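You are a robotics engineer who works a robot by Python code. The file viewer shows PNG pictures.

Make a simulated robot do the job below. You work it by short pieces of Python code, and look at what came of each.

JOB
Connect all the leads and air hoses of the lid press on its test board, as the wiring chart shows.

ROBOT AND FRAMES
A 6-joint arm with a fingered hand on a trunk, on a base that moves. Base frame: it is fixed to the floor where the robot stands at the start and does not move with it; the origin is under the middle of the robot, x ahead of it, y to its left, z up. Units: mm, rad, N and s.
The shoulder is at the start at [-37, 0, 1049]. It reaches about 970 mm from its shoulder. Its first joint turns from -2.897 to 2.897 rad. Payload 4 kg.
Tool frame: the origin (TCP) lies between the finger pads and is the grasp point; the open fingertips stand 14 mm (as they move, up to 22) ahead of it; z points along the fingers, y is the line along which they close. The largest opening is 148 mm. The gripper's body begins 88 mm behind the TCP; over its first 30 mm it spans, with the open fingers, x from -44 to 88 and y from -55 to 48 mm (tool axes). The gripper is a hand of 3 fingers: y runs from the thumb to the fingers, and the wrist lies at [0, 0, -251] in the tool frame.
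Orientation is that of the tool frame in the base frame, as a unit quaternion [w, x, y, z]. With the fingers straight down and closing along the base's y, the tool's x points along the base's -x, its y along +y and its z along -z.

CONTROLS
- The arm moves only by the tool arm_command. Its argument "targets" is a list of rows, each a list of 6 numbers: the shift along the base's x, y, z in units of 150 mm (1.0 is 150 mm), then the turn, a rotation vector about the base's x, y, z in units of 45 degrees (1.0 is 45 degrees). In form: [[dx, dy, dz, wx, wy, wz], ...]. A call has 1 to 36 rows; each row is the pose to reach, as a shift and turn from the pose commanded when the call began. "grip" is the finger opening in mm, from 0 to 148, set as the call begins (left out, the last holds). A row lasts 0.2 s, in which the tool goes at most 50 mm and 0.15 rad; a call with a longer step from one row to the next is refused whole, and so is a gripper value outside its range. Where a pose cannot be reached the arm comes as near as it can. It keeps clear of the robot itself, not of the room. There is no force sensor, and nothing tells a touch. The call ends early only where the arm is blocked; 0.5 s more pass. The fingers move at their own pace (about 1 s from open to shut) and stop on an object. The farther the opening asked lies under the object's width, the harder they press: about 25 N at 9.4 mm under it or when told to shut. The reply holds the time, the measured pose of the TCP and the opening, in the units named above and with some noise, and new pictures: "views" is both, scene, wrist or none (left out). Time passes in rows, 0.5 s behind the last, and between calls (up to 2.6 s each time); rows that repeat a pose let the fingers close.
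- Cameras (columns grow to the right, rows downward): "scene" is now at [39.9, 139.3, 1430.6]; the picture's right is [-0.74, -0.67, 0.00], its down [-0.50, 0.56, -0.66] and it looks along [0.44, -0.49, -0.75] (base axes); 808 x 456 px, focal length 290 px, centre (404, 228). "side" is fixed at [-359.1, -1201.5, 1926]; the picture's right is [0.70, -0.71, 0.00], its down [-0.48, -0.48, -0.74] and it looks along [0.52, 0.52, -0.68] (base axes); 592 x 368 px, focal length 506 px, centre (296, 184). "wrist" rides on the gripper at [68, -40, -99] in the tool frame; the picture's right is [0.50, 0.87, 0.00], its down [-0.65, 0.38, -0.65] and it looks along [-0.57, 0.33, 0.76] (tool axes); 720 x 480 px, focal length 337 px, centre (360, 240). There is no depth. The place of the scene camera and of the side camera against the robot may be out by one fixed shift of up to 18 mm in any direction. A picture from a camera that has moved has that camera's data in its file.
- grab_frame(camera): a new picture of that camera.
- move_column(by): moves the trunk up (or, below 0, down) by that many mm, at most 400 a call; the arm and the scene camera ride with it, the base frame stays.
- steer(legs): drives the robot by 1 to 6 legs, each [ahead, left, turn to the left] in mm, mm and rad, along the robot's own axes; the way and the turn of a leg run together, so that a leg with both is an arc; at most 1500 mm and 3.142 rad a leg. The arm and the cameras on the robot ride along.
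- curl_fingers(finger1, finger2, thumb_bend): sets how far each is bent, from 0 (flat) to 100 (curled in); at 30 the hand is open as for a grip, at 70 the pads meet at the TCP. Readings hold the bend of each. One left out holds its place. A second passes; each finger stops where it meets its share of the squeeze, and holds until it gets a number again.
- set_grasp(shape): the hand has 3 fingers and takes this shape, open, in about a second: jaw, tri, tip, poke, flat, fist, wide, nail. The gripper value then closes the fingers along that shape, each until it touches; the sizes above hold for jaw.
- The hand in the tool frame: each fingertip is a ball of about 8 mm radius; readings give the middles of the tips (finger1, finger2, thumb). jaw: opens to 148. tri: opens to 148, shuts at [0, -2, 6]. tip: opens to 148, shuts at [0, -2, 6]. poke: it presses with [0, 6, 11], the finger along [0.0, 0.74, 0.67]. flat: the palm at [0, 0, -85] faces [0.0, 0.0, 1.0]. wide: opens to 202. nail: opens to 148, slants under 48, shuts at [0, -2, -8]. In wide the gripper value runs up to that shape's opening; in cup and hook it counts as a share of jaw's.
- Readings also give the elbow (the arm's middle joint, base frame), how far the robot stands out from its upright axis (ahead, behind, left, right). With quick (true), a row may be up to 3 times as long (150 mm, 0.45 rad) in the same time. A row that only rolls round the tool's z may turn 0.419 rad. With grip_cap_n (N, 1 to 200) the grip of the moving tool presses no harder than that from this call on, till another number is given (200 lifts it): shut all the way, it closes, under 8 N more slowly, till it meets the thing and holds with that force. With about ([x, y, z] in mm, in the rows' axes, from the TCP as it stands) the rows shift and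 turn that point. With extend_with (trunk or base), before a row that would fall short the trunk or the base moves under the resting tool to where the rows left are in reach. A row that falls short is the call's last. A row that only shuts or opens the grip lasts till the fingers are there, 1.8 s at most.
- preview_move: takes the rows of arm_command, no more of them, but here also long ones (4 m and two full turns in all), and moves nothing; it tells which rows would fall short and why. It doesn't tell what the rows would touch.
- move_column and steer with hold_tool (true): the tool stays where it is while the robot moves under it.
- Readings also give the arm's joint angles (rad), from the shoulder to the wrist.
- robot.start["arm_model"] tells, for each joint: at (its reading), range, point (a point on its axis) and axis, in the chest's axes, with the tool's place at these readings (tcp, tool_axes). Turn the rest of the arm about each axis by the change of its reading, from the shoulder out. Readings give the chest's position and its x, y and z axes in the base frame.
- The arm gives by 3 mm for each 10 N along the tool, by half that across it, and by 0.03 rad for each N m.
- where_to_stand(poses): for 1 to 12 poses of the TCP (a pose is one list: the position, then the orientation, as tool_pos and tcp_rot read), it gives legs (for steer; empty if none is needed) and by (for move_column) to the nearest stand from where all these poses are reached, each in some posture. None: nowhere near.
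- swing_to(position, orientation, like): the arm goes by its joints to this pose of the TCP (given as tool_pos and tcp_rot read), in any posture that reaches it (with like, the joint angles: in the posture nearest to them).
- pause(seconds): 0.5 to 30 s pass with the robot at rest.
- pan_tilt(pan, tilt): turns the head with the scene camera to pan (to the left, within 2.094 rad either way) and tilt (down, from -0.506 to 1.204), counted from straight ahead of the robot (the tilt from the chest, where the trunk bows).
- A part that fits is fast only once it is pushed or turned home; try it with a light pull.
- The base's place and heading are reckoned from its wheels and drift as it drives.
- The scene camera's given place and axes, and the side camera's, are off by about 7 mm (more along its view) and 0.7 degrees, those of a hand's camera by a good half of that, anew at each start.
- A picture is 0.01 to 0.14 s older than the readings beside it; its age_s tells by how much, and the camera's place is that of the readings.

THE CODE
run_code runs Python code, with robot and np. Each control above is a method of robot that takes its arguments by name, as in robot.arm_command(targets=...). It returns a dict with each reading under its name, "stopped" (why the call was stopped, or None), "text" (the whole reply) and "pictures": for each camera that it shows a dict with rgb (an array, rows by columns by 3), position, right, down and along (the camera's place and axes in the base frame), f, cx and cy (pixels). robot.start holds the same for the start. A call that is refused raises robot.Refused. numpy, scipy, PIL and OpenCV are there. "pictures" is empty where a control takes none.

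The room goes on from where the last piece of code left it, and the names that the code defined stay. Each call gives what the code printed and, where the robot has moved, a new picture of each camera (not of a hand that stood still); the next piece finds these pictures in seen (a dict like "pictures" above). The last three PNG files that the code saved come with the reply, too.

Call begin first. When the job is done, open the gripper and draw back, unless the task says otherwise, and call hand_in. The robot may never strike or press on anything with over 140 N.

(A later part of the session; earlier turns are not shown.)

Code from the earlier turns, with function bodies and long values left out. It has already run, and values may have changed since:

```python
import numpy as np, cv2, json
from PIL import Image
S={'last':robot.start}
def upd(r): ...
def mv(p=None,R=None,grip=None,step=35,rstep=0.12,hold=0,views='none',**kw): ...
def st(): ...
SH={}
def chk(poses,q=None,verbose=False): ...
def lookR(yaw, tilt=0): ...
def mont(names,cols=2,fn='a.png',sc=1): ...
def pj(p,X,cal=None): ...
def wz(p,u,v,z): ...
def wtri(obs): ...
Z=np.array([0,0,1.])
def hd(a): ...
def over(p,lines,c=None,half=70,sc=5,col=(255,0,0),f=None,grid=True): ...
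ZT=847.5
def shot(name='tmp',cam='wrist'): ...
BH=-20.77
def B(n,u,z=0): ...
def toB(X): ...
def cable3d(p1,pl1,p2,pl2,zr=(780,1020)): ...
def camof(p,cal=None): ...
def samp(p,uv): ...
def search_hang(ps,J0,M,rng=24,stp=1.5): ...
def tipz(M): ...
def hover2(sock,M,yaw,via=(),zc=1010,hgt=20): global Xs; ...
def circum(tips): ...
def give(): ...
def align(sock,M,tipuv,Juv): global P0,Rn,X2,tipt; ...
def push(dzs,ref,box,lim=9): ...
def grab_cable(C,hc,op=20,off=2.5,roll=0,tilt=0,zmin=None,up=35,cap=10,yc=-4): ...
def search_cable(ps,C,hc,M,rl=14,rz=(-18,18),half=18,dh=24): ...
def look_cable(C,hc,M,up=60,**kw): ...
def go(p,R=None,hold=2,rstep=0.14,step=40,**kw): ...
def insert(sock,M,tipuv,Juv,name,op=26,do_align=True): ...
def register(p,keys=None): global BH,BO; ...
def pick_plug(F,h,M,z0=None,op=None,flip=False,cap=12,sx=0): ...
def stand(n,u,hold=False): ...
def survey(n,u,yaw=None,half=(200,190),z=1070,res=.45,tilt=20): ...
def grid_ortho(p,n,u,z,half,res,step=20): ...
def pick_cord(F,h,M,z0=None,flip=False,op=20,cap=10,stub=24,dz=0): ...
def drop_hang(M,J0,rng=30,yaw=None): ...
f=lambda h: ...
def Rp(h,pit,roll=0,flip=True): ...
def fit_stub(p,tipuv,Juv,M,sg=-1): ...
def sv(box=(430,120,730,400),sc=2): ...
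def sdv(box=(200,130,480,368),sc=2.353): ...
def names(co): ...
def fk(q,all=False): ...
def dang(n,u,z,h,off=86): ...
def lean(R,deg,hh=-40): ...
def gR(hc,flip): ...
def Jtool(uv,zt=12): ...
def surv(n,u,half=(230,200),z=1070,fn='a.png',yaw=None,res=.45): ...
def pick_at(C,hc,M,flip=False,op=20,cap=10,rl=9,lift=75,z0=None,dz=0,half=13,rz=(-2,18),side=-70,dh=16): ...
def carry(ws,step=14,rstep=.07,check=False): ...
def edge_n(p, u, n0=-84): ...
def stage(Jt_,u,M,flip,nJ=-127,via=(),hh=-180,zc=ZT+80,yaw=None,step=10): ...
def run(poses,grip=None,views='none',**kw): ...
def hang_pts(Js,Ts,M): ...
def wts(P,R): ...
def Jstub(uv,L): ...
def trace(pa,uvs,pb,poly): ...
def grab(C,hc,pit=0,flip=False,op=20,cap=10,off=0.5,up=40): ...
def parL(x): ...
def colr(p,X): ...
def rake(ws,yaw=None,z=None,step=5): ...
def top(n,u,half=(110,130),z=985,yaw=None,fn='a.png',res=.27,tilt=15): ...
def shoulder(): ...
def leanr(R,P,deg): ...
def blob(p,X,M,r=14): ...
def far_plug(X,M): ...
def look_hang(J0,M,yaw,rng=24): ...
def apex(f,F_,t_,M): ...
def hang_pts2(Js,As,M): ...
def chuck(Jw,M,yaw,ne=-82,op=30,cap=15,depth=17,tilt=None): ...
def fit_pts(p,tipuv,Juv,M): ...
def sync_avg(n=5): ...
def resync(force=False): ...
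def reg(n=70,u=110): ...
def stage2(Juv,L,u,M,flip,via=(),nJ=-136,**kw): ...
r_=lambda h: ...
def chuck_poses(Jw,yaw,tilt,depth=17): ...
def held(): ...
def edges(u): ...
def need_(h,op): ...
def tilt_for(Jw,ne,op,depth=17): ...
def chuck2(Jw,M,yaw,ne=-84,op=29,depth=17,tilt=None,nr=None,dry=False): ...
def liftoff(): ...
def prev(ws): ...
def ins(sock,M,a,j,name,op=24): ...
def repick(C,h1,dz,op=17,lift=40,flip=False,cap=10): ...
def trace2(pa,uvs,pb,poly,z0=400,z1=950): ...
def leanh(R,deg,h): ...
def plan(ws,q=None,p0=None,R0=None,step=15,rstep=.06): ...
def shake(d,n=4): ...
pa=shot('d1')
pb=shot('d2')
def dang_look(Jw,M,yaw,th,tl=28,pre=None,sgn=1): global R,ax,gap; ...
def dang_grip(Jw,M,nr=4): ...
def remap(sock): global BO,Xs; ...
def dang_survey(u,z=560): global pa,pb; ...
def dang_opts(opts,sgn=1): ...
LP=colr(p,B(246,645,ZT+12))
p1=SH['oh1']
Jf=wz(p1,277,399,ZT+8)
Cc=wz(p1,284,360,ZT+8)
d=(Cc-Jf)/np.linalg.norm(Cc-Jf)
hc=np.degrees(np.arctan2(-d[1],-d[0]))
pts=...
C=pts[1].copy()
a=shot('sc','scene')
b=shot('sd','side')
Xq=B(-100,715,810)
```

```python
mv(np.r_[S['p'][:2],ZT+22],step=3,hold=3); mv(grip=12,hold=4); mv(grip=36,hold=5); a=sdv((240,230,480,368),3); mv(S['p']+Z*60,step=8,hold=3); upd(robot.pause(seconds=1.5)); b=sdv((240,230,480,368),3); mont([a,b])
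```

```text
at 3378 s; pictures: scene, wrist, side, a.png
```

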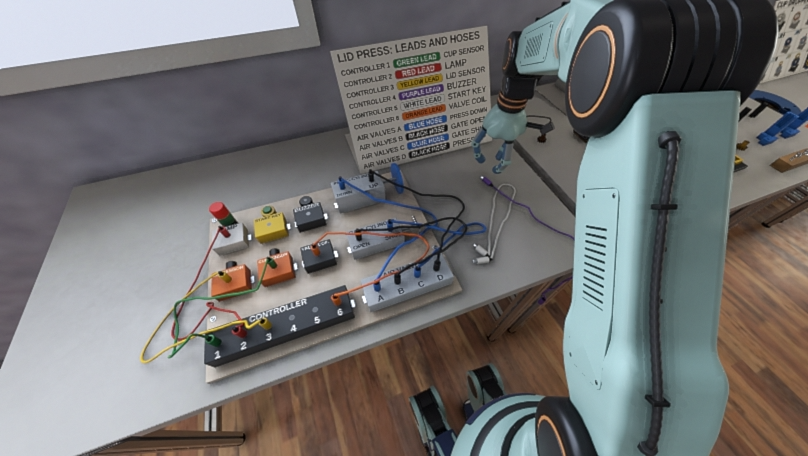

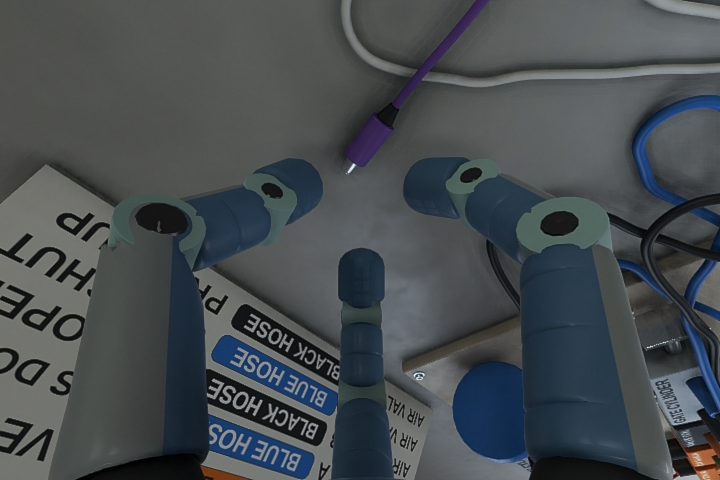

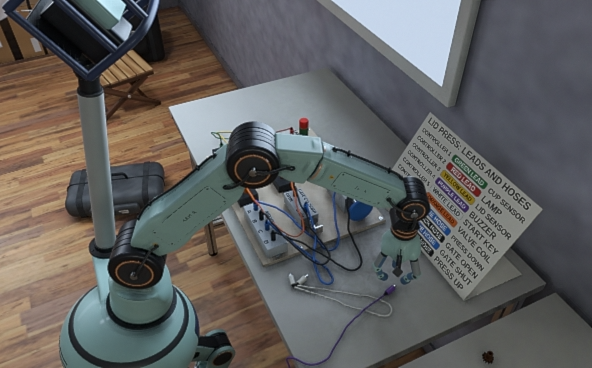

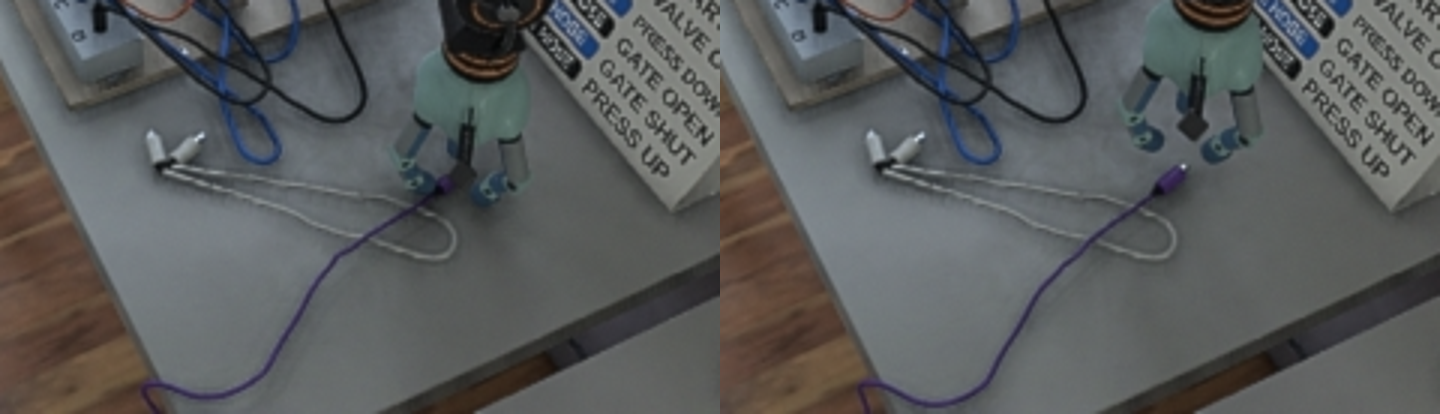

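```python
go(B(60,620,1020),lookR(BH,0),grip=100); stand(-585,450); upd(robot.pan_tilt(pan=-0.9,tilt=1.0)); sync_avg(2); Image.fromarray(shot('sc','scene')['rgb']).save('b.png'); print(S['last']['stands out'])
```

```text
stand [-580.77  451.16    0.  ] -0.391
sync [-0.1  0.1 -0.2] [ 0.  0. -0.]
[442.0, 309.0, 343.0, 260.0]
at 3386 s; pictures: scene, wrist, side, b.png
```

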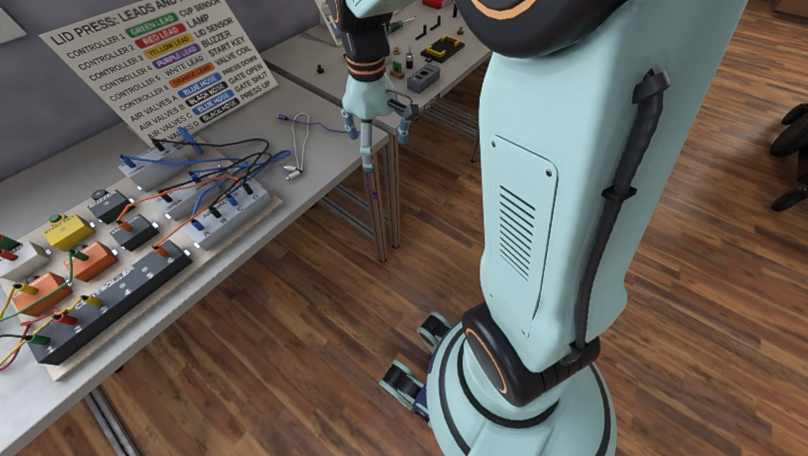

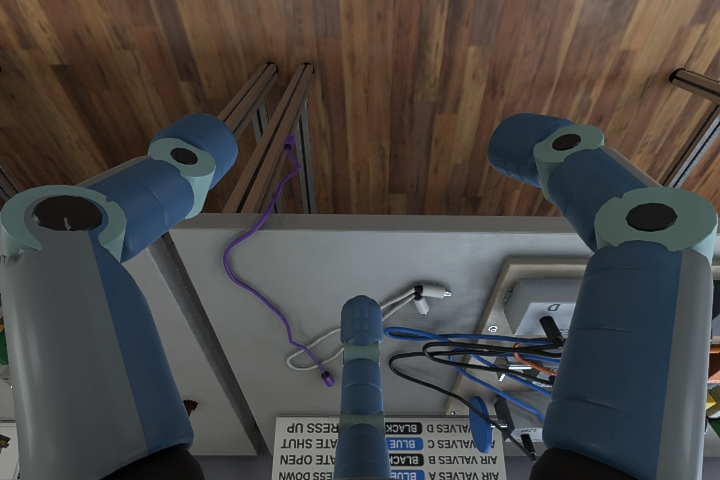

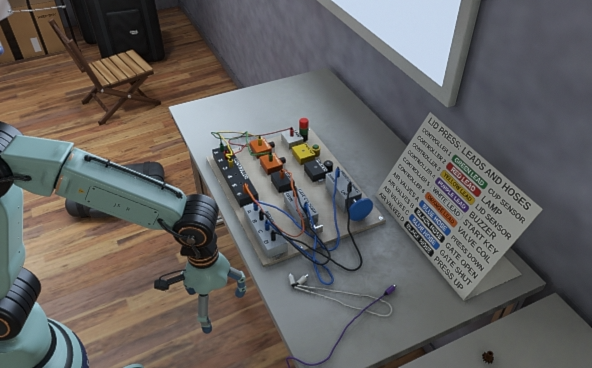

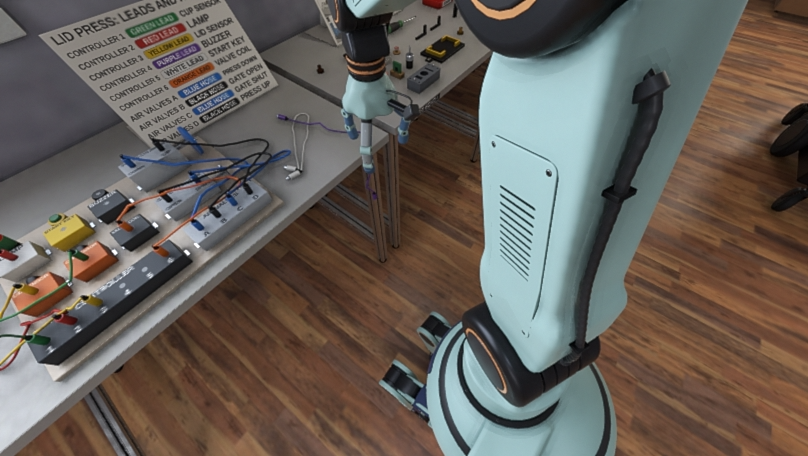

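```python
import inspect
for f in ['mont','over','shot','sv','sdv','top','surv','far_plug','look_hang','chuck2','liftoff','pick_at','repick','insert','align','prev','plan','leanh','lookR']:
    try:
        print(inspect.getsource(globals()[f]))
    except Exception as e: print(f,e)
st(); print(toB(S['p']), S['last']['robot x, y, heading'])
```

```text
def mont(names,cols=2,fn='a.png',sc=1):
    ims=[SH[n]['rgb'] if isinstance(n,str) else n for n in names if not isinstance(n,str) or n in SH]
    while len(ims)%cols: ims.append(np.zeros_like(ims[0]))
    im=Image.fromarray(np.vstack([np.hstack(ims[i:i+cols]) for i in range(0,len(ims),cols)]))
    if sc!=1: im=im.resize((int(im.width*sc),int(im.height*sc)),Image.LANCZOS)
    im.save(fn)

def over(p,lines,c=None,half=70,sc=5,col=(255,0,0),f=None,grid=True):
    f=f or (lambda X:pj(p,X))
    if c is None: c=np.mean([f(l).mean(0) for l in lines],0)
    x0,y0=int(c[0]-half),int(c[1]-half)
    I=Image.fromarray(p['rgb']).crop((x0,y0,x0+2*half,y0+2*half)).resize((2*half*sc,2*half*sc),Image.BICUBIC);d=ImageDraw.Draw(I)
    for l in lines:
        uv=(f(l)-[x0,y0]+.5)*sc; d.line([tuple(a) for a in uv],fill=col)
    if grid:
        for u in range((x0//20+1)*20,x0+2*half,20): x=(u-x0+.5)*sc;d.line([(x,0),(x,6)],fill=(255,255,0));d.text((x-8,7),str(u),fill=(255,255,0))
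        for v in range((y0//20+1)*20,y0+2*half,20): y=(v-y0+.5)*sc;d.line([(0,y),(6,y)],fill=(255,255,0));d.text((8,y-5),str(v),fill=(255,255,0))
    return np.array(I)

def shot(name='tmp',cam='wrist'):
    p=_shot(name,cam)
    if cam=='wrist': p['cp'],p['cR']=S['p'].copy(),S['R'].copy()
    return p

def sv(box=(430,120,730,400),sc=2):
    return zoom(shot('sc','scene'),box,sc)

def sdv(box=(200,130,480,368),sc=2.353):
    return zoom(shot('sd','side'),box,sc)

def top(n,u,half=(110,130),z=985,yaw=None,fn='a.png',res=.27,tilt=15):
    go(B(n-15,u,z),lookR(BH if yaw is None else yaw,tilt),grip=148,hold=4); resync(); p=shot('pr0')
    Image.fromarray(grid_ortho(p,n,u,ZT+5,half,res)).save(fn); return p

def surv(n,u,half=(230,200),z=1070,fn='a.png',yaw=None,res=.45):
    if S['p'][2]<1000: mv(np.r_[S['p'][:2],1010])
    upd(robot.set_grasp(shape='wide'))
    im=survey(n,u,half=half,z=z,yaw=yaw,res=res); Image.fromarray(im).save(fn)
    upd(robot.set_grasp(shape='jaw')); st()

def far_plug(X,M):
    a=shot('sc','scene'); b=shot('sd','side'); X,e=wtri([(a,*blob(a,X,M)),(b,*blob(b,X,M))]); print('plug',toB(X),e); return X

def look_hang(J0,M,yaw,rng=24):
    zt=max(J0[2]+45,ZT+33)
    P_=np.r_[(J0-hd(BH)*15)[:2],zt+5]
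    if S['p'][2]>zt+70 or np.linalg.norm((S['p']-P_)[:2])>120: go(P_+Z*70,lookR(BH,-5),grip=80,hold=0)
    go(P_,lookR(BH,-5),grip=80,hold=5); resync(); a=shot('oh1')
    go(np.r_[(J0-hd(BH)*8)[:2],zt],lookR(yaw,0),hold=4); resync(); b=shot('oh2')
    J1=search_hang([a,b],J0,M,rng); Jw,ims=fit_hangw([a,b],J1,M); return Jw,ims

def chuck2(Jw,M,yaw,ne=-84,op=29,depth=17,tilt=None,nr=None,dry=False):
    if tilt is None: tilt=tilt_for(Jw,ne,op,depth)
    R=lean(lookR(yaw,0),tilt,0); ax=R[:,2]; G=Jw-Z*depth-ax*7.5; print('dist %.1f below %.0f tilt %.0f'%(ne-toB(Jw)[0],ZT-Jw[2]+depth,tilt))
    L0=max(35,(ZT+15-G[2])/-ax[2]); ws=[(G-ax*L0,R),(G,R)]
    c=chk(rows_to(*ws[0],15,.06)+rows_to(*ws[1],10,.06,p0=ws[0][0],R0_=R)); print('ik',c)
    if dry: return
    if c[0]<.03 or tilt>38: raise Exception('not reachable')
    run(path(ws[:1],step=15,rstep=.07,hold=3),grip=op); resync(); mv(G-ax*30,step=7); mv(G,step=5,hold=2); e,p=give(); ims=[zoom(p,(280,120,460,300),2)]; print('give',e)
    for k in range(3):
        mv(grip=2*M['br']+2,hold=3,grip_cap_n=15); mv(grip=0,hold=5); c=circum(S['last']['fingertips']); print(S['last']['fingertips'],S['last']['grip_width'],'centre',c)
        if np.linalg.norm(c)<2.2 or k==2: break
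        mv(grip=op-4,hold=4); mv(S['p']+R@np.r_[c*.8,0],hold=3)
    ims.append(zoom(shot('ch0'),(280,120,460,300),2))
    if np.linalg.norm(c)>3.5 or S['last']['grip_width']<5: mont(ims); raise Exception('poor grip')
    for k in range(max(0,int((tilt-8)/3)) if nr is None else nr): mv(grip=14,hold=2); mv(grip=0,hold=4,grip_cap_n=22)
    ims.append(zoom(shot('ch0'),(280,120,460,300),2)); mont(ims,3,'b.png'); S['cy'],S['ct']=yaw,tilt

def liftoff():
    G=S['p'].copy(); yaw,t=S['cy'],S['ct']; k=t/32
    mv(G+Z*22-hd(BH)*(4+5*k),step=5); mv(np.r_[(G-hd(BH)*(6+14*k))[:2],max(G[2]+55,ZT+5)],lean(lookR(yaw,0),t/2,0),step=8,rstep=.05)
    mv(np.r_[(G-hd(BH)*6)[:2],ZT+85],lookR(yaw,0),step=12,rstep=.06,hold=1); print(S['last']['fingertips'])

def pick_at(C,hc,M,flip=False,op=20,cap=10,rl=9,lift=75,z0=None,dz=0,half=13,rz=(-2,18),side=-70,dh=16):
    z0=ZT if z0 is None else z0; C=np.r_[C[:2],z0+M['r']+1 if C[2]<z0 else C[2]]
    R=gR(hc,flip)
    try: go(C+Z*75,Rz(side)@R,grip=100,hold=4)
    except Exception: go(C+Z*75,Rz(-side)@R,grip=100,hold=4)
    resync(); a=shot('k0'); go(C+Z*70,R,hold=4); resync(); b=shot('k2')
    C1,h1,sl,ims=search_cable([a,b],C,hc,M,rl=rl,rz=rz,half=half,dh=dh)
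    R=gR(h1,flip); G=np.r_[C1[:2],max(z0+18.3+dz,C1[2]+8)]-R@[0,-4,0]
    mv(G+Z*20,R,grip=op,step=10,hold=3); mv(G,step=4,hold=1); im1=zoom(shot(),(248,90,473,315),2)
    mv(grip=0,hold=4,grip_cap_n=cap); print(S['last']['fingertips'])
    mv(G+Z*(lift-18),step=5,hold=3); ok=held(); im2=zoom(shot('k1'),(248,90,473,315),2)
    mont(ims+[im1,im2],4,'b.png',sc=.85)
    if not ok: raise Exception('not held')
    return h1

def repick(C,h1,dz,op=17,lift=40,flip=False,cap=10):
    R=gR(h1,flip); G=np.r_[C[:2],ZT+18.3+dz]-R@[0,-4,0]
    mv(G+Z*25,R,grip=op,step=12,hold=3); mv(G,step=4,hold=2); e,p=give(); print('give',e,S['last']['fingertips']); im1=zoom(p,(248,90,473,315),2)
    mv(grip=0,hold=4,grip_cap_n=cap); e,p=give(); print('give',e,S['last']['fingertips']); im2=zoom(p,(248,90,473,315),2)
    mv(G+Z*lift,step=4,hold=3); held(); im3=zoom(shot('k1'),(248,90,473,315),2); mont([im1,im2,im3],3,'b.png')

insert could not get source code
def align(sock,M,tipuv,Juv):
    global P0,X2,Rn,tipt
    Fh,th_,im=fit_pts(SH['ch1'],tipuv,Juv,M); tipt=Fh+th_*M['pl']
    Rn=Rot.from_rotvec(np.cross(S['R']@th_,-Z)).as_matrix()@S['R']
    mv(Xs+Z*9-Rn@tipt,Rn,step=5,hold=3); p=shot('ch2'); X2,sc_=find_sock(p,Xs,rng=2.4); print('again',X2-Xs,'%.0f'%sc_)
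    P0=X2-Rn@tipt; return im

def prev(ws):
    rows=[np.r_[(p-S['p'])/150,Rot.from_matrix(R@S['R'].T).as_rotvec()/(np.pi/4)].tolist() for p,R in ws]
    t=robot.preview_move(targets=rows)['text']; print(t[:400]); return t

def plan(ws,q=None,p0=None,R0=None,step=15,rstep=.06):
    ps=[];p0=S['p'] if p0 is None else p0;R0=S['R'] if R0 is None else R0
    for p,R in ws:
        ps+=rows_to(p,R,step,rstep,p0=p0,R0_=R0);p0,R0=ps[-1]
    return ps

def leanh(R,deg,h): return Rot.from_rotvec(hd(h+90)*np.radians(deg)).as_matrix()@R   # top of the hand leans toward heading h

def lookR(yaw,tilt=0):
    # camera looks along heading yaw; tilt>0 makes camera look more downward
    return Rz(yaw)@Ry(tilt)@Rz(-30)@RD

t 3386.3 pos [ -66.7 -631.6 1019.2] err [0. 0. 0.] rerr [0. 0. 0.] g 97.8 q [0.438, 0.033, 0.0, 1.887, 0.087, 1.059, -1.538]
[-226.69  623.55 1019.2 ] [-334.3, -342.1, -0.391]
at 3386 s; pictures: none, as the robot has not moved
```

```python
a=shot('sc','scene'); b=shot('sd','side')
Image.fromarray(a['rgb']).resize((1616,912),Image.LANCZOS).save('a.png')
Image.fromarray(b['rgb']).resize((1184,736),Image.LANCZOS).save('b.png')
Image.fromarray(shot('w')['rgb']).save('c.png')
```

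```text
at 3386 s; pictures: a.png, b.png, c.png
```

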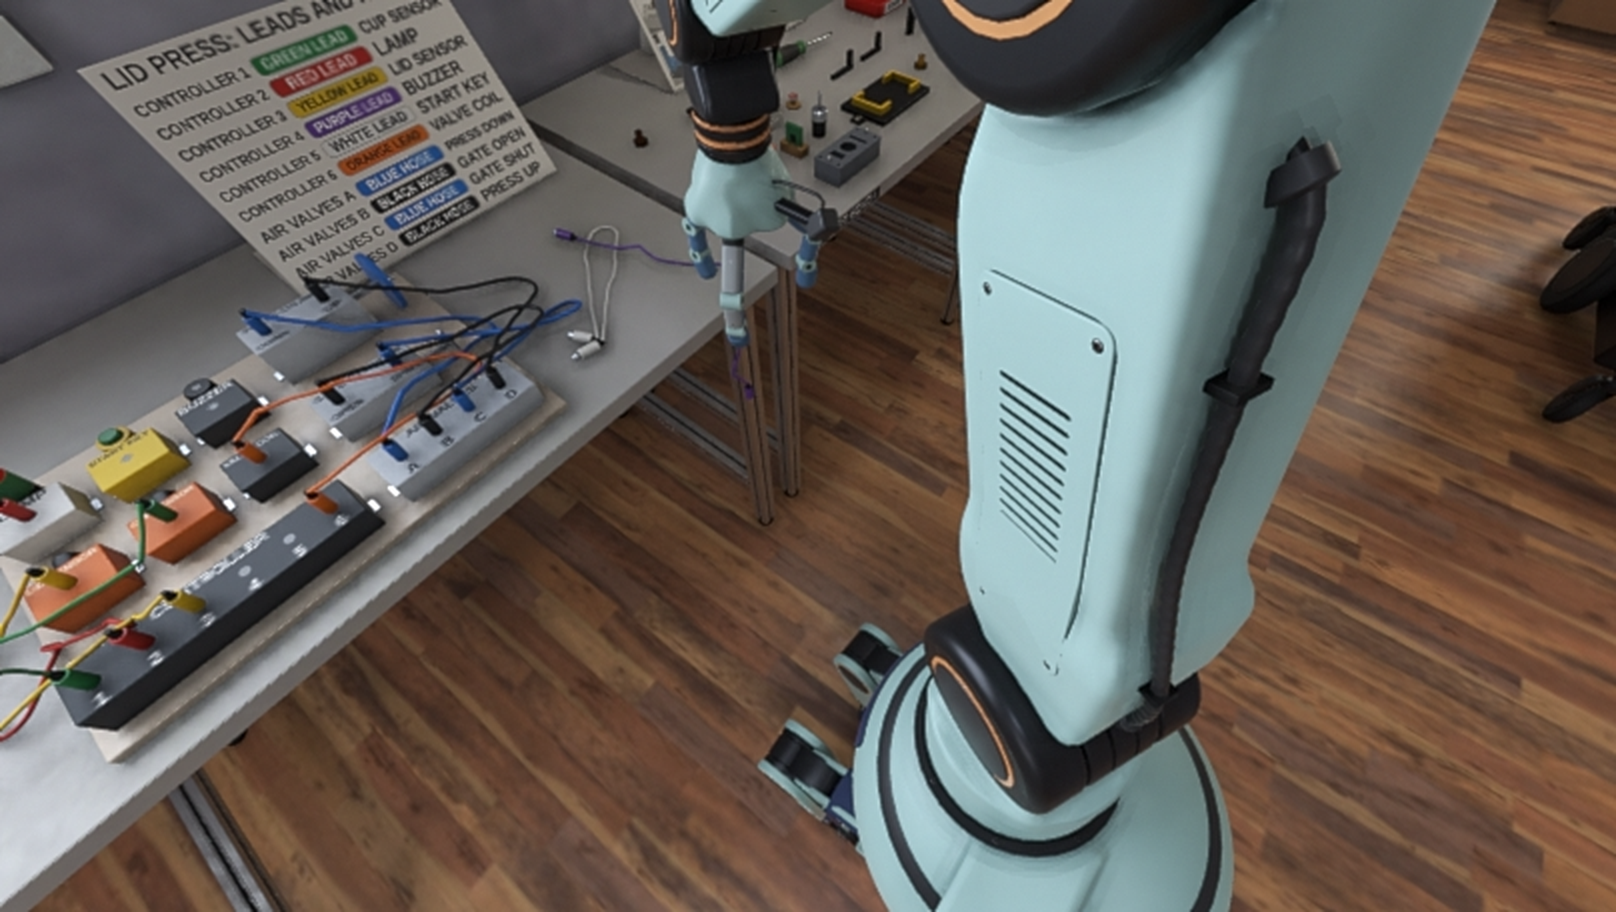

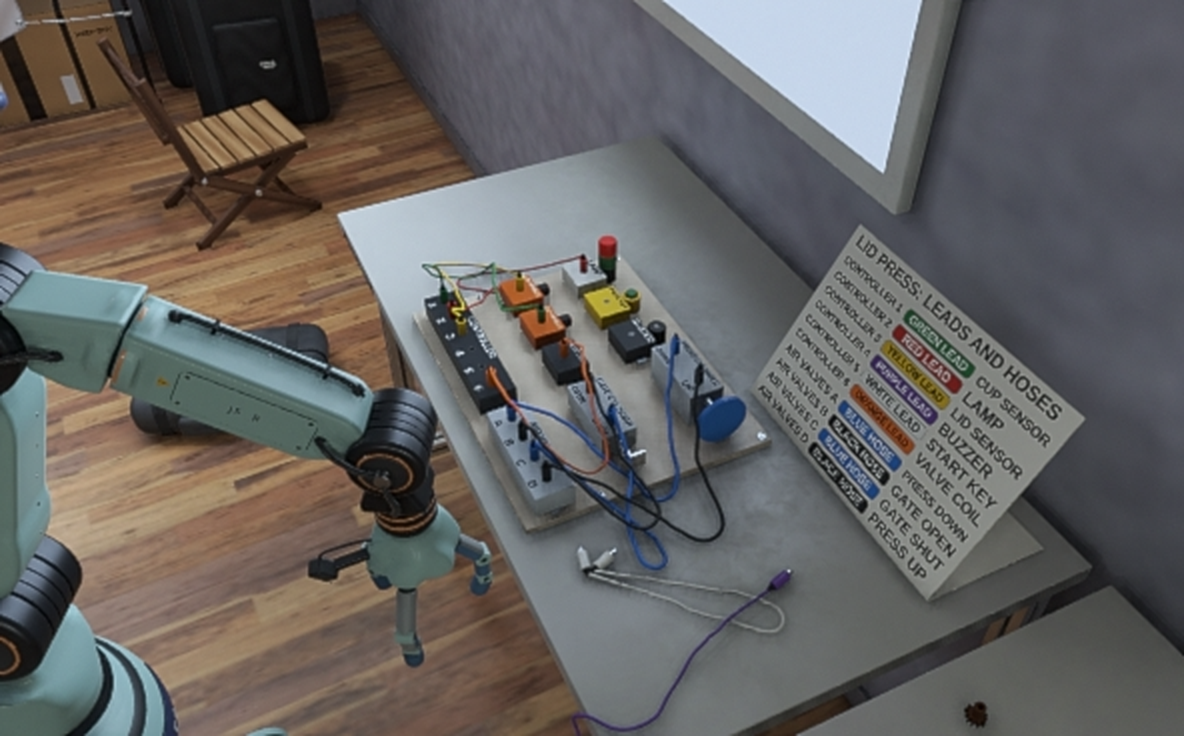

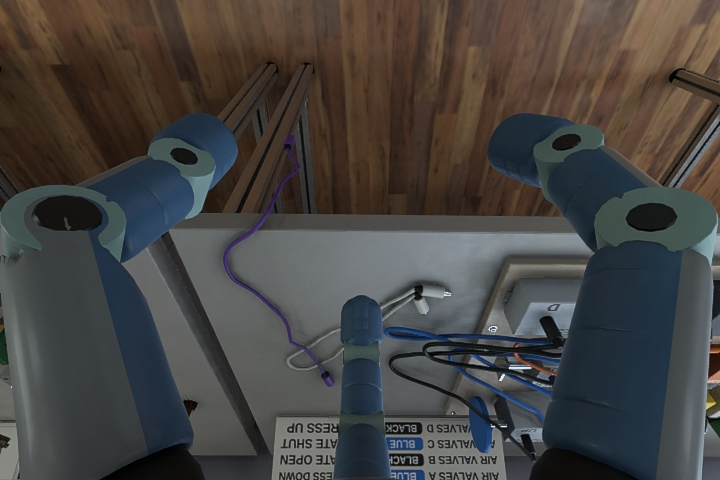

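```python
stand(-600,740); st(); print(toB(S['p']))
dang_survey(730,600); st()
mont(['d1','d2'],2,'b.png')
```

```text
stand [-602.58  735.86    0.  ] -0.384
t 3389.7 pos [-189.9 -890.  1019.9] err [0. 0. 0.] rerr [0. 0. 0.] g 97.8 q [0.438, 0.033, 0.0, 1.887, 0.087, 1.059, -1.538]
[-247.54  909.06 1019.9 ]
sync [-0.41  1.22 -0.3 ] [ 0.09 -0.07 -0.17]
t 3400.7 pos [-188.3 -838.5  780.2] err [ 0.03 -0.55  0.2 ] rerr [-0.22  0.05 -0.12] g 129.5 q [0.297, 0.407, 0.0, 2.194, 0.134, 0.37, -1.969]
at 3401 s; pictures: scene, wrist, side, a.png, b.png
```

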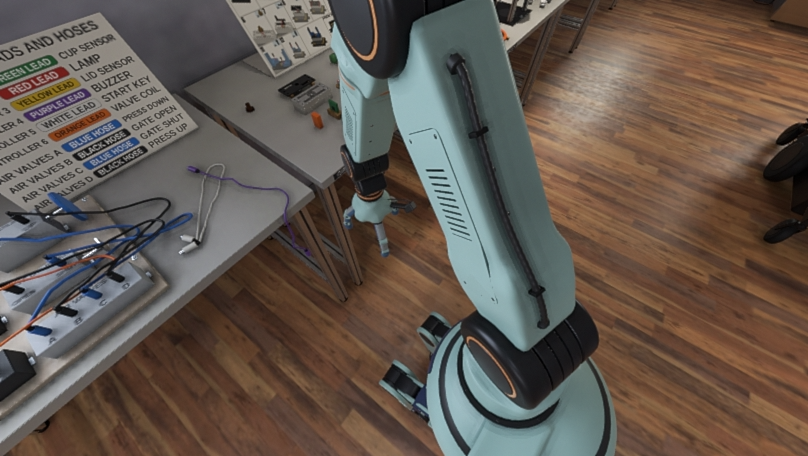

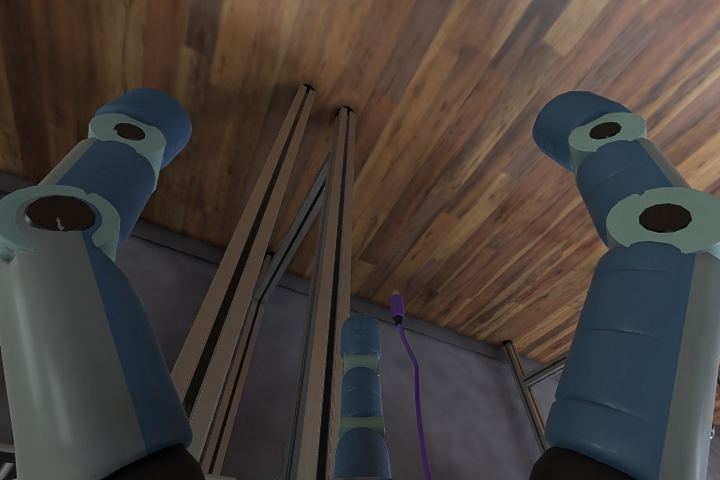

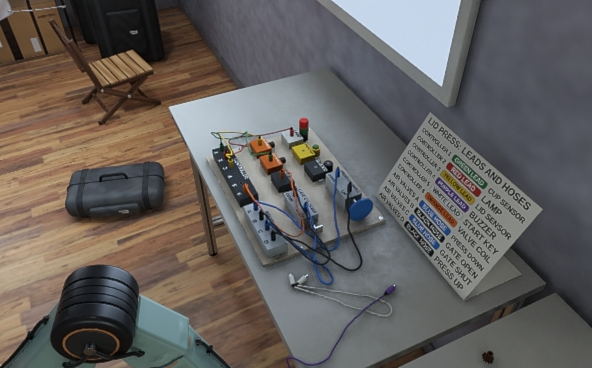

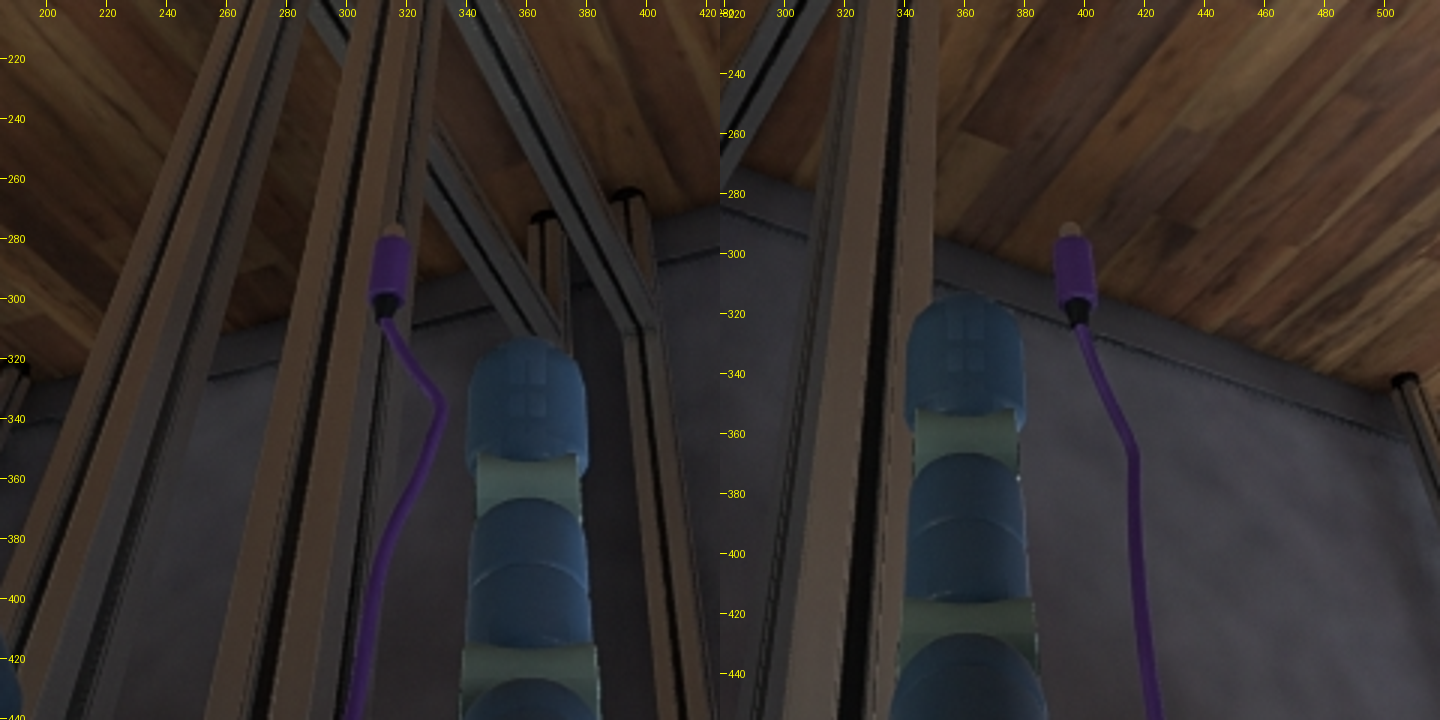

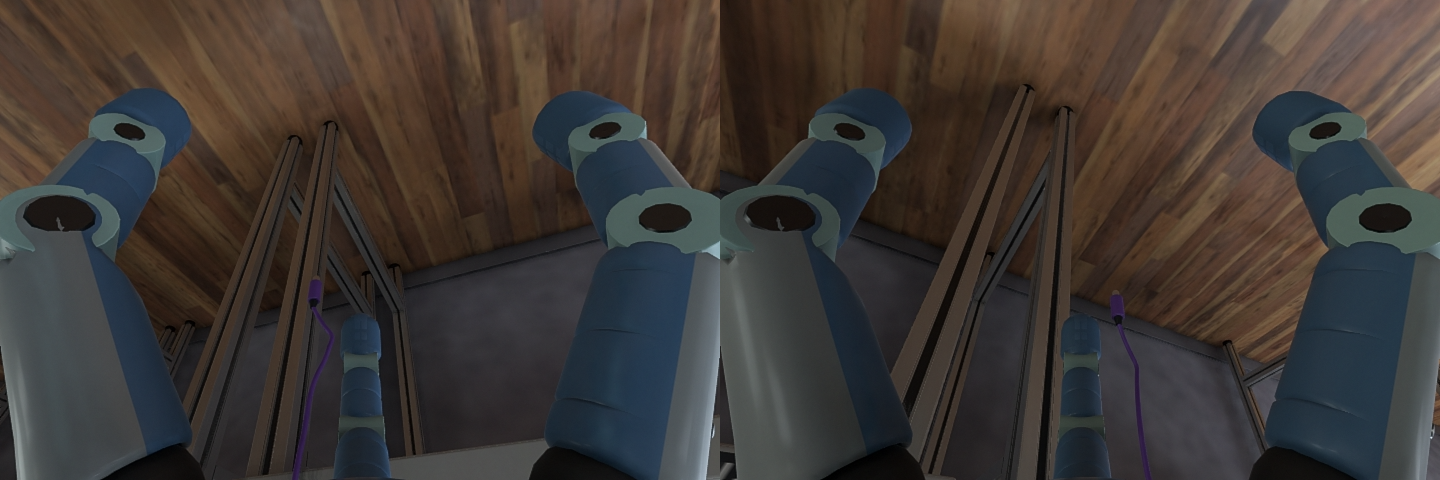

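```python
M=LP
Jw,e=wtri([(pa,312.3,307),(pb,398,323.5)]); print(toB(Jw),e)
Tp,e=wtri([(pa,315.8,275),(pb,395,290)]); print(toB(Tp),e)
cord=trace2(pa,[(322,322),(332,336),(325,355),(314,377),(308,400),(303,440),(298,478)],pb,[(398,323.5),(405,345),(416,367),(417,400),(419,425),(423,455),(427,478),(440,560)],z0=600,z1=900)
F,e=wtri([(pa,331,123),(pb,345,108)]); print('leg foot',toB(F),e)
F,e=wtri([(pa,295,137),(pb,306,87)]); print('leg2 foot',toB(F),e)
print(M)
```

```text
[-95.1  726.44 669.92] [[0.0, 0.2], [0.1, -0.2]]
[-96.22 726.14 624.96] [[0.2, 0.7], [0.2, -0.7]]
(322, 322) [-88.97 716.47 687.5 ] 0.2
(332, 336) [-85.73 705.5  705.  ] 0.3
(325, 355) [-89.8  709.49 727.  ] 0.4
(314, 377) [-95.55 715.63 750.  ] 0.0
(308, 400) [-97.65 717.94 770.5 ] 0.3
(303, 440) [-98.43 718.07 801.  ] 0.1
(298, 478) [-100.5   717.52  826.  ] 1.2
leg foot [-32.61 779.31 -29.42] [[-0.2, -0.4], [-0.2, 0.4]]
leg2 foot [-35.69 890.55 -25.29] [[-0.1, -0.2], [-0.1, 0.2]]
{'pr': 3.6, 'pl': 10.8, 'br': 7.0, 'bl': 26.0, 'cr0': 4.6, 'cr1': 2.6, 'cl': 9.0, 'r': 2.0, 'ab': array([147.22, 103.22])}
at 3401 s; pictures: none, as the robot has not moved
```

```python
dang_opts([(45,140,28),(45,160,26),(55,160,26),(60,175,26),(50,150,28)],1)
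def clearance(G,R):
    # sample hand envelope points: fingers open 50, body, camera, wrist cylinder
    out=[]
    for zz,r in [(-88,55),(-120,55),(-160,50),(-200,48),(-251,55),(-300,60)]:
        c=G+R@[0,0,zz]; P=np.array([toB(c+R@[r*np.cos(a),r*np.sin(a),0]) for a in np.arange(0,6.28,.3)])
        out.append((zz,toB(c).round().tolist(),round(P[:,0].max())))
    return out
for yw,th,tl in [(45,160,26),(55,160,26)]:
    R=leanh(lookR(BH+yw,0),tl,BH+th); G=Jw-Z*18-R[:,2]*7.5
    print(clearance(G,R))
```

```text
45 140 0.22 0.25 [-0.2   0.86  0.    1.86 -1.77  0.41  0.06] wrist [-188.  649.  880.] cord r/ang/z [(19, 197, -24), (29, 186, -42), (33, 205, -62), (40, 223, -82), (49, 229, -100)]
45 160 0.23 0.45 [-0.12  0.83  0.    1.93 -2.35  0.3   0.59] wrist [-201.  688.  884.] cord r/ang/z [(21, 182, -23), (33, 172, -39), (36, 186, -60), (40, 200, -82), (47, 206, -101)]
55 160 0.21 0.50 [-0.12  0.83  0.    1.93 -2.35  0.3   0.42] wrist [-201.  688.  884.] cord r/ang/z [(21, 192, -23), (33, 182, -39), (36, 196, -60), (40, 210, -82), (47, 216, -101)]
60 175 -0.08 1.10 [-0.06  0.82  0.    1.96 -2.9   0.28  0.84] wrist [-208.  717.  884.] cord r/ang/z [(22, 187, -22), (37, 179, -36), (40, 189, -58), (43, 200, -81), (49, 205, -100)]
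50 150 0.21 0.35 [-0.17  0.85  0.    1.91 -2.08  0.37  0.27] wrist [-200.  666.  880.] cord r/ang/z [(20, 195, -23), (32, 185, -40), (36, 201, -60), (41, 217, -81), (50, 223, -100)]
[(-88, [-134.0, 712.0, 738.0], -84), (-120, [-148.0, 707.0, 767.0], -98), (-160, [-164.0, 701.0, 802.0], -119), (-200, [-181.0, 695.0, 838.0], -137), (-251, [-202.0, 688.0, 884.0], -152), (-300, [-222.0, 680.0, 928.0], -167)]
[(-88, [-134.0, 712.0, 738.0], -84), (-120, [-148.0, 707.0, 767.0], -98), (-160, [-164.0, 701.0, 802.0], -119), (-200, [-181.0, 695.0, 838.0], -137), (-251, [-202.0, 688.0, 884.0], -152), (-300, [-222.0, 680.0, 928.0], -167)]
at 3401 s; pictures: none, as the robot has not moved
```

```python
dang_opts([(58,145,30),(58,135,30),(60,125,30)],1)
for yw,th,tl in [(58,145,30),(60,135,30)]:
    R=leanh(lookR(BH+yw,0),tl,BH+th); ax=R[:,2]; G=Jw-Z*18-ax*7.5; gap=R@np.array([-.866,-.5,0])
    pre=[(B(-250,740,770),leanh(lookR(BH+yw,0),15,BH+95)),(B(-215,700,735),leanh(lookR(BH+yw,0),28,BH+115))]
    ws=pre+[(G-ax*70-gap*45-hd(BH)*15,R),(G-ax*5-gap*60-hd(BH)*5,R),(G,R)]
    for k in range(1,len(ws)+1):
        c=chk(plan(ws[:k])); print(toB(ws[k-1][0]).round(),'%.2f %.2f'%c[:2],c[2].round(2))
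    print(clearance(G,R))
```

```text
58 145 0.21 0.36 [-0.19  0.86  0.    1.9  -1.99  0.43  0.06] wrist [-201.  652.  876.] cord r/ang/z [(20, 208, -23), (32, 198, -40), (36, 215, -60), (44, 231, -80), (53, 237, -98)]
58 135 0.20 0.27 [-0.22  0.88  0.    1.84 -1.69  0.47 -0.23] wrist [-186.  635.  876.] cord r/ang/z [(19, 216, -24), (28, 205, -42), (34, 225, -61), (42, 243, -81), (52, 248, -99)]
60 125 0.19 0.20 [-0.25  0.9   0.    1.76 -1.42  0.53 -0.53] wrist [-169.  621.  876.] cord r/ang/z [(17, 227, -25), (25, 214, -44), (31, 238, -62), (41, 256, -81), (52, 261, -99)]
[-250.  740.  770.] 0.34 0.11 [-0.17  0.45  0.    2.21 -0.75  0.44 -1.2 ]
[-215.  700.  735.] 0.34 0.18 [-0.37  0.62  0.    2.14 -1.3   0.57 -0.47]
[-183.  706.  700.] 0.34 0.18 [-0.28  0.7   0.    2.2  -2.13  0.53  0.31]
[-160.  725.  638.] 0.34 0.18 [-0.22  0.88  0.    2.07 -2.26  0.54  0.39]
[-98. 724. 658.] 0.34 0.18 [-0.19  0.86  0.    1.9  -1.99  0.43  0.06]
[(-88, [-134.0, 699.0, 735.0], -84), (-120, [-147.0, 690.0, 762.0], -97), (-160, [-164.0, 678.0, 797.0], -118), (-200, [-180.0, 667.0, 832.0], -136), (-251, [-201.0, 652.0, 876.0], -151), (-300, [-221.0, 638.0, 918.0], -166)]
[-250.  740.  770.] 0.34 0.10 [-0.17  0.45  0.    2.21 -0.75  0.44 -1.24]
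[-215.  700.  735.] 0.34 0.18 [-0.37  0.62  0.    2.14 -1.3   0.57 -0.51]
[-179.  702.  703.] 0.34 0.18 [-0.32  0.71  0.    2.14 -1.82  0.53 -0.02]
[-160.  726.  642.] 0.34 0.18 [-0.25  0.88  0.    2.02 -1.99  0.53  0.1 ]
[-98. 724. 658.] 0.34 0.18 [-0.22  0.88  0.    1.84 -1.69  0.47 -0.27]
[(-88, [-129.0, 693.0, 735.0], -77), (-120, [-140.0, 681.0, 762.0], -89), (-160, [-154.0, 667.0, 797.0], -108), (-200, [-168.0, 653.0, 832.0], -124), (-251, [-186.0, 635.0, 876.0], -135), (-300, [-204.0, 618.0, 918.0], -148)]
at 3401 s; pictures: none, as the robot has not moved
```

```python
yw=56
pre=[(B(-250,740,770),leanh(lookR(BH+yw,0),15,BH+95)),(B(-215,700,735),leanh(lookR(BH+yw,0),28,BH+115))]
J0=Jw.copy()
Jw=dang_look(Jw,M,BH+yw,BH+145,tl=29,pre=pre); print(toB(Jw),toB(J0)); st()
```

```text
every row is in reach
fingertips at the last pose, as now bent (base frame): [[-42.0, -752.0, 623.0], [79.0, -735.0, 653.0], [21.0, -842.0, 685.0]]
sync [ 1.75 -0.95  0.2 ] [-0.05  0.17  0.13]
J [  21.19 -775.4   671.38] B [-92.54 725.57 671.38] lean [1.96 0.38] score [np.float32(4.6), np.float32(15.1)]
[-92.54 725.57 671.38] [-95.1  726.44 669.92]
t 3408.8 pos [ -41.8 -750.1  637.5] err [-1.61 -1.97 -0.42] rerr [-0.13  0.02  0.1 ] g 48.9 q [-0.216, 0.873, 0.0, 2.065, -2.248, 0.517, 0.405]
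at 3409 s; pictures: scene, wrist, side, a.png
```

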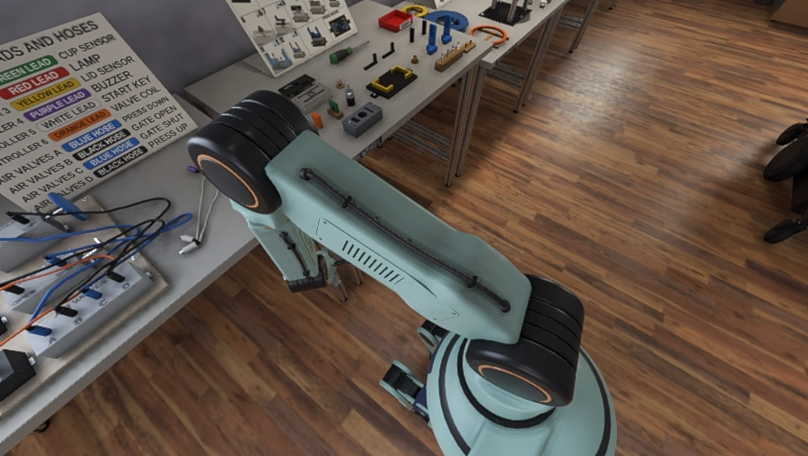

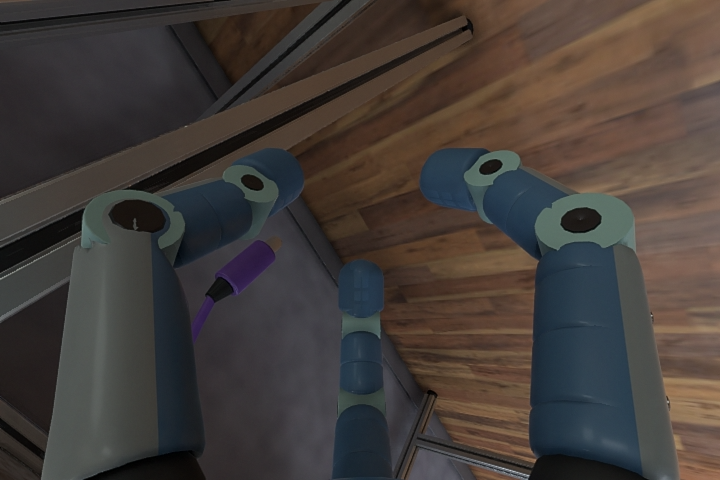

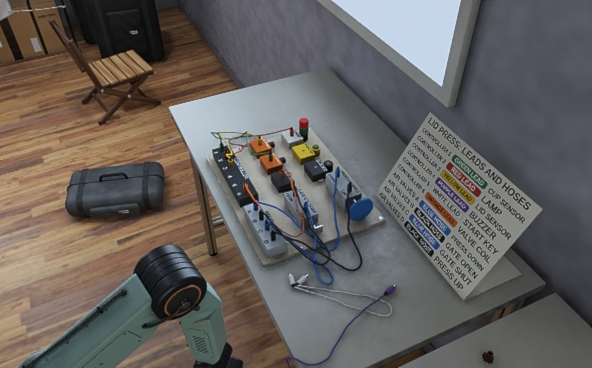

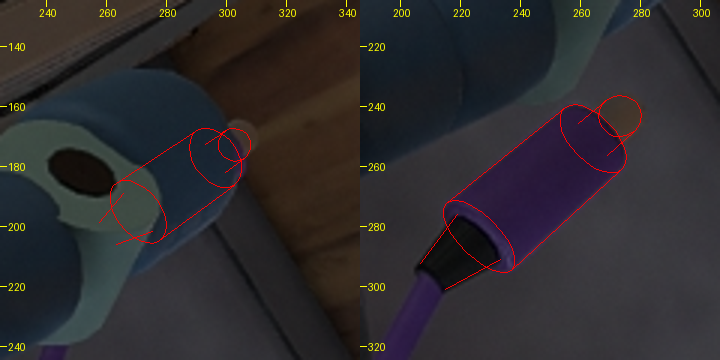

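```python
sync_avg(3)
dang_grip(Jw,M,6); st()
```

```text
sync [-1.61 -1.9  -0.42] [-0.13  0.02  0.1 ]
barrel centre in tool [ 3.14 -1.58  8.08]
[[9.4, 6.6, 3.8], [-11.1, 5.9, 3.7], [-0.4, -11.8, 4.2]] [-0.64  0.14]
[[9.8, 6.1, 4.5], [-9.1, 6.1, 3.1], [-0.1, -12.0, 4.2]]
t 3436.9 pos [  18.  -772.1  660.3] err [0.8  1.74 0.75] rerr [0.11 0.   0.01] g 15.8 q [-0.194, 0.853, 0.0, 1.888, -1.936, 0.412, 0.03]
at 3437 s; pictures: scene, wrist, side, a.png
```

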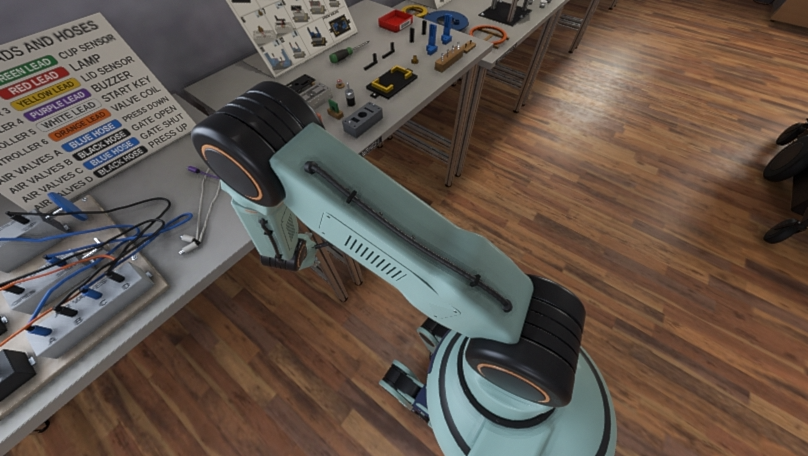

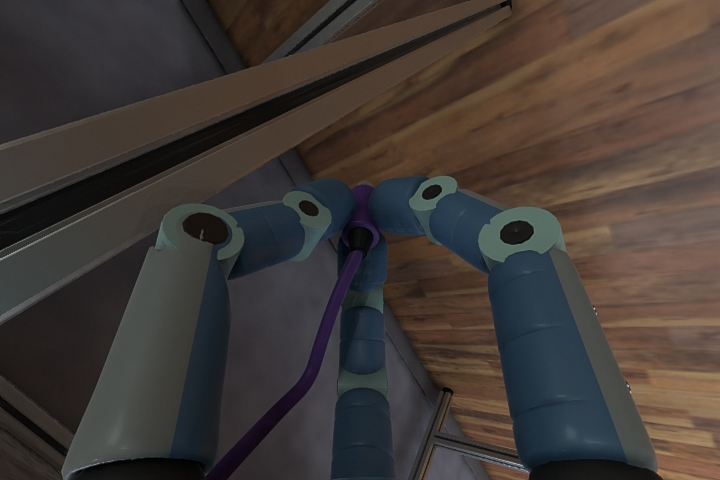

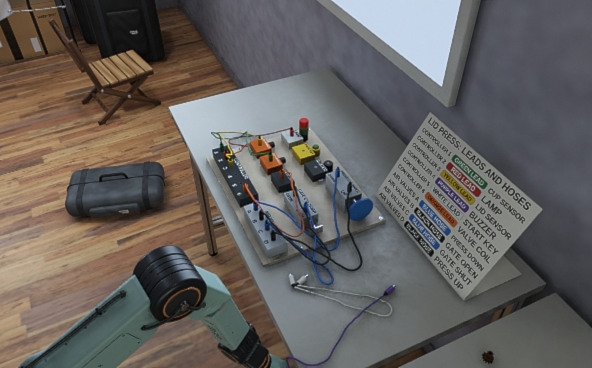

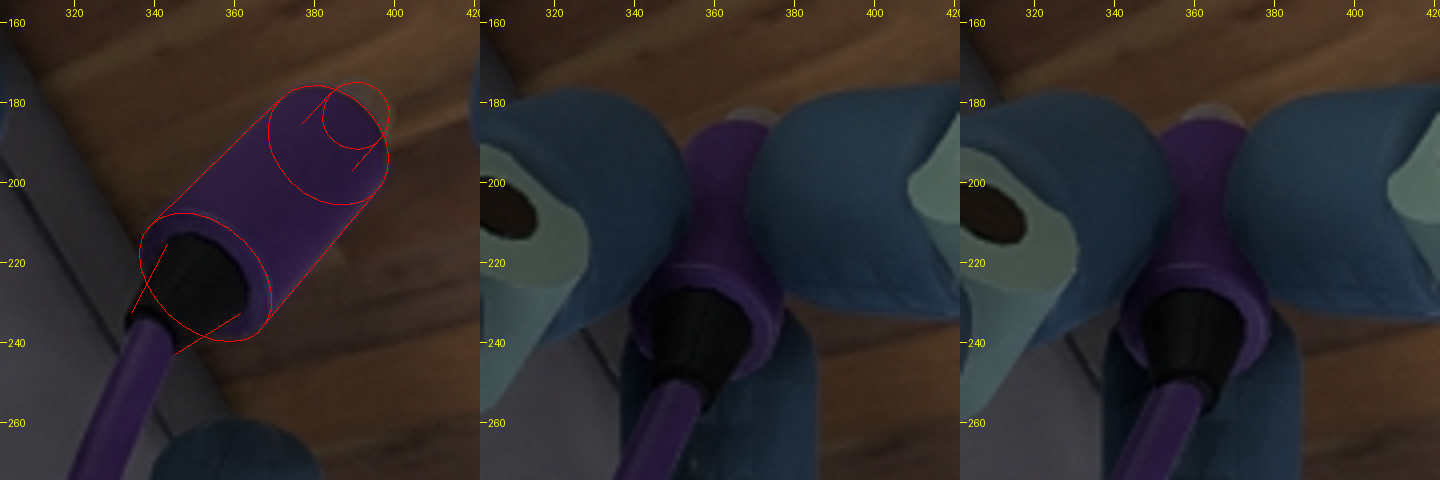

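```python
for k in range(3): mv(grip=14,hold=2); mv(grip=0,hold=4,grip_cap_n=22)
im0=over(shot('ch0'),[],c=(362,215),half=60,sc=4)
Ry_=lookR(BH+yw,0)
ws=[(B(-150,715,680),R),(B(-200,700,760),leanh(Ry_,22,BH+110)),(B(-200,700,860),leanh(Ry_,10,BH+90)),(B(-165,705,950),Ry_),(B(-100,710,1060),Ry_)]
carry(ws,step=14); st()
im1=over(shot('ch0'),[],c=(362,215),half=60,sc=4); mont([im0,im1])
```

```text
tip radii [11.43 10.94 12.61]
t 3452.9 pos [  21.6 -756.3 1059.2] err [ 1.7   1.88 -0.8 ] rerr [-0.11 -0.   -0.33] g 17.1 q [-0.079, 0.279, 0.0, 1.382, -0.016, 1.299, -1.953]
at 3453 s; pictures: scene, wrist, side, a.png
```

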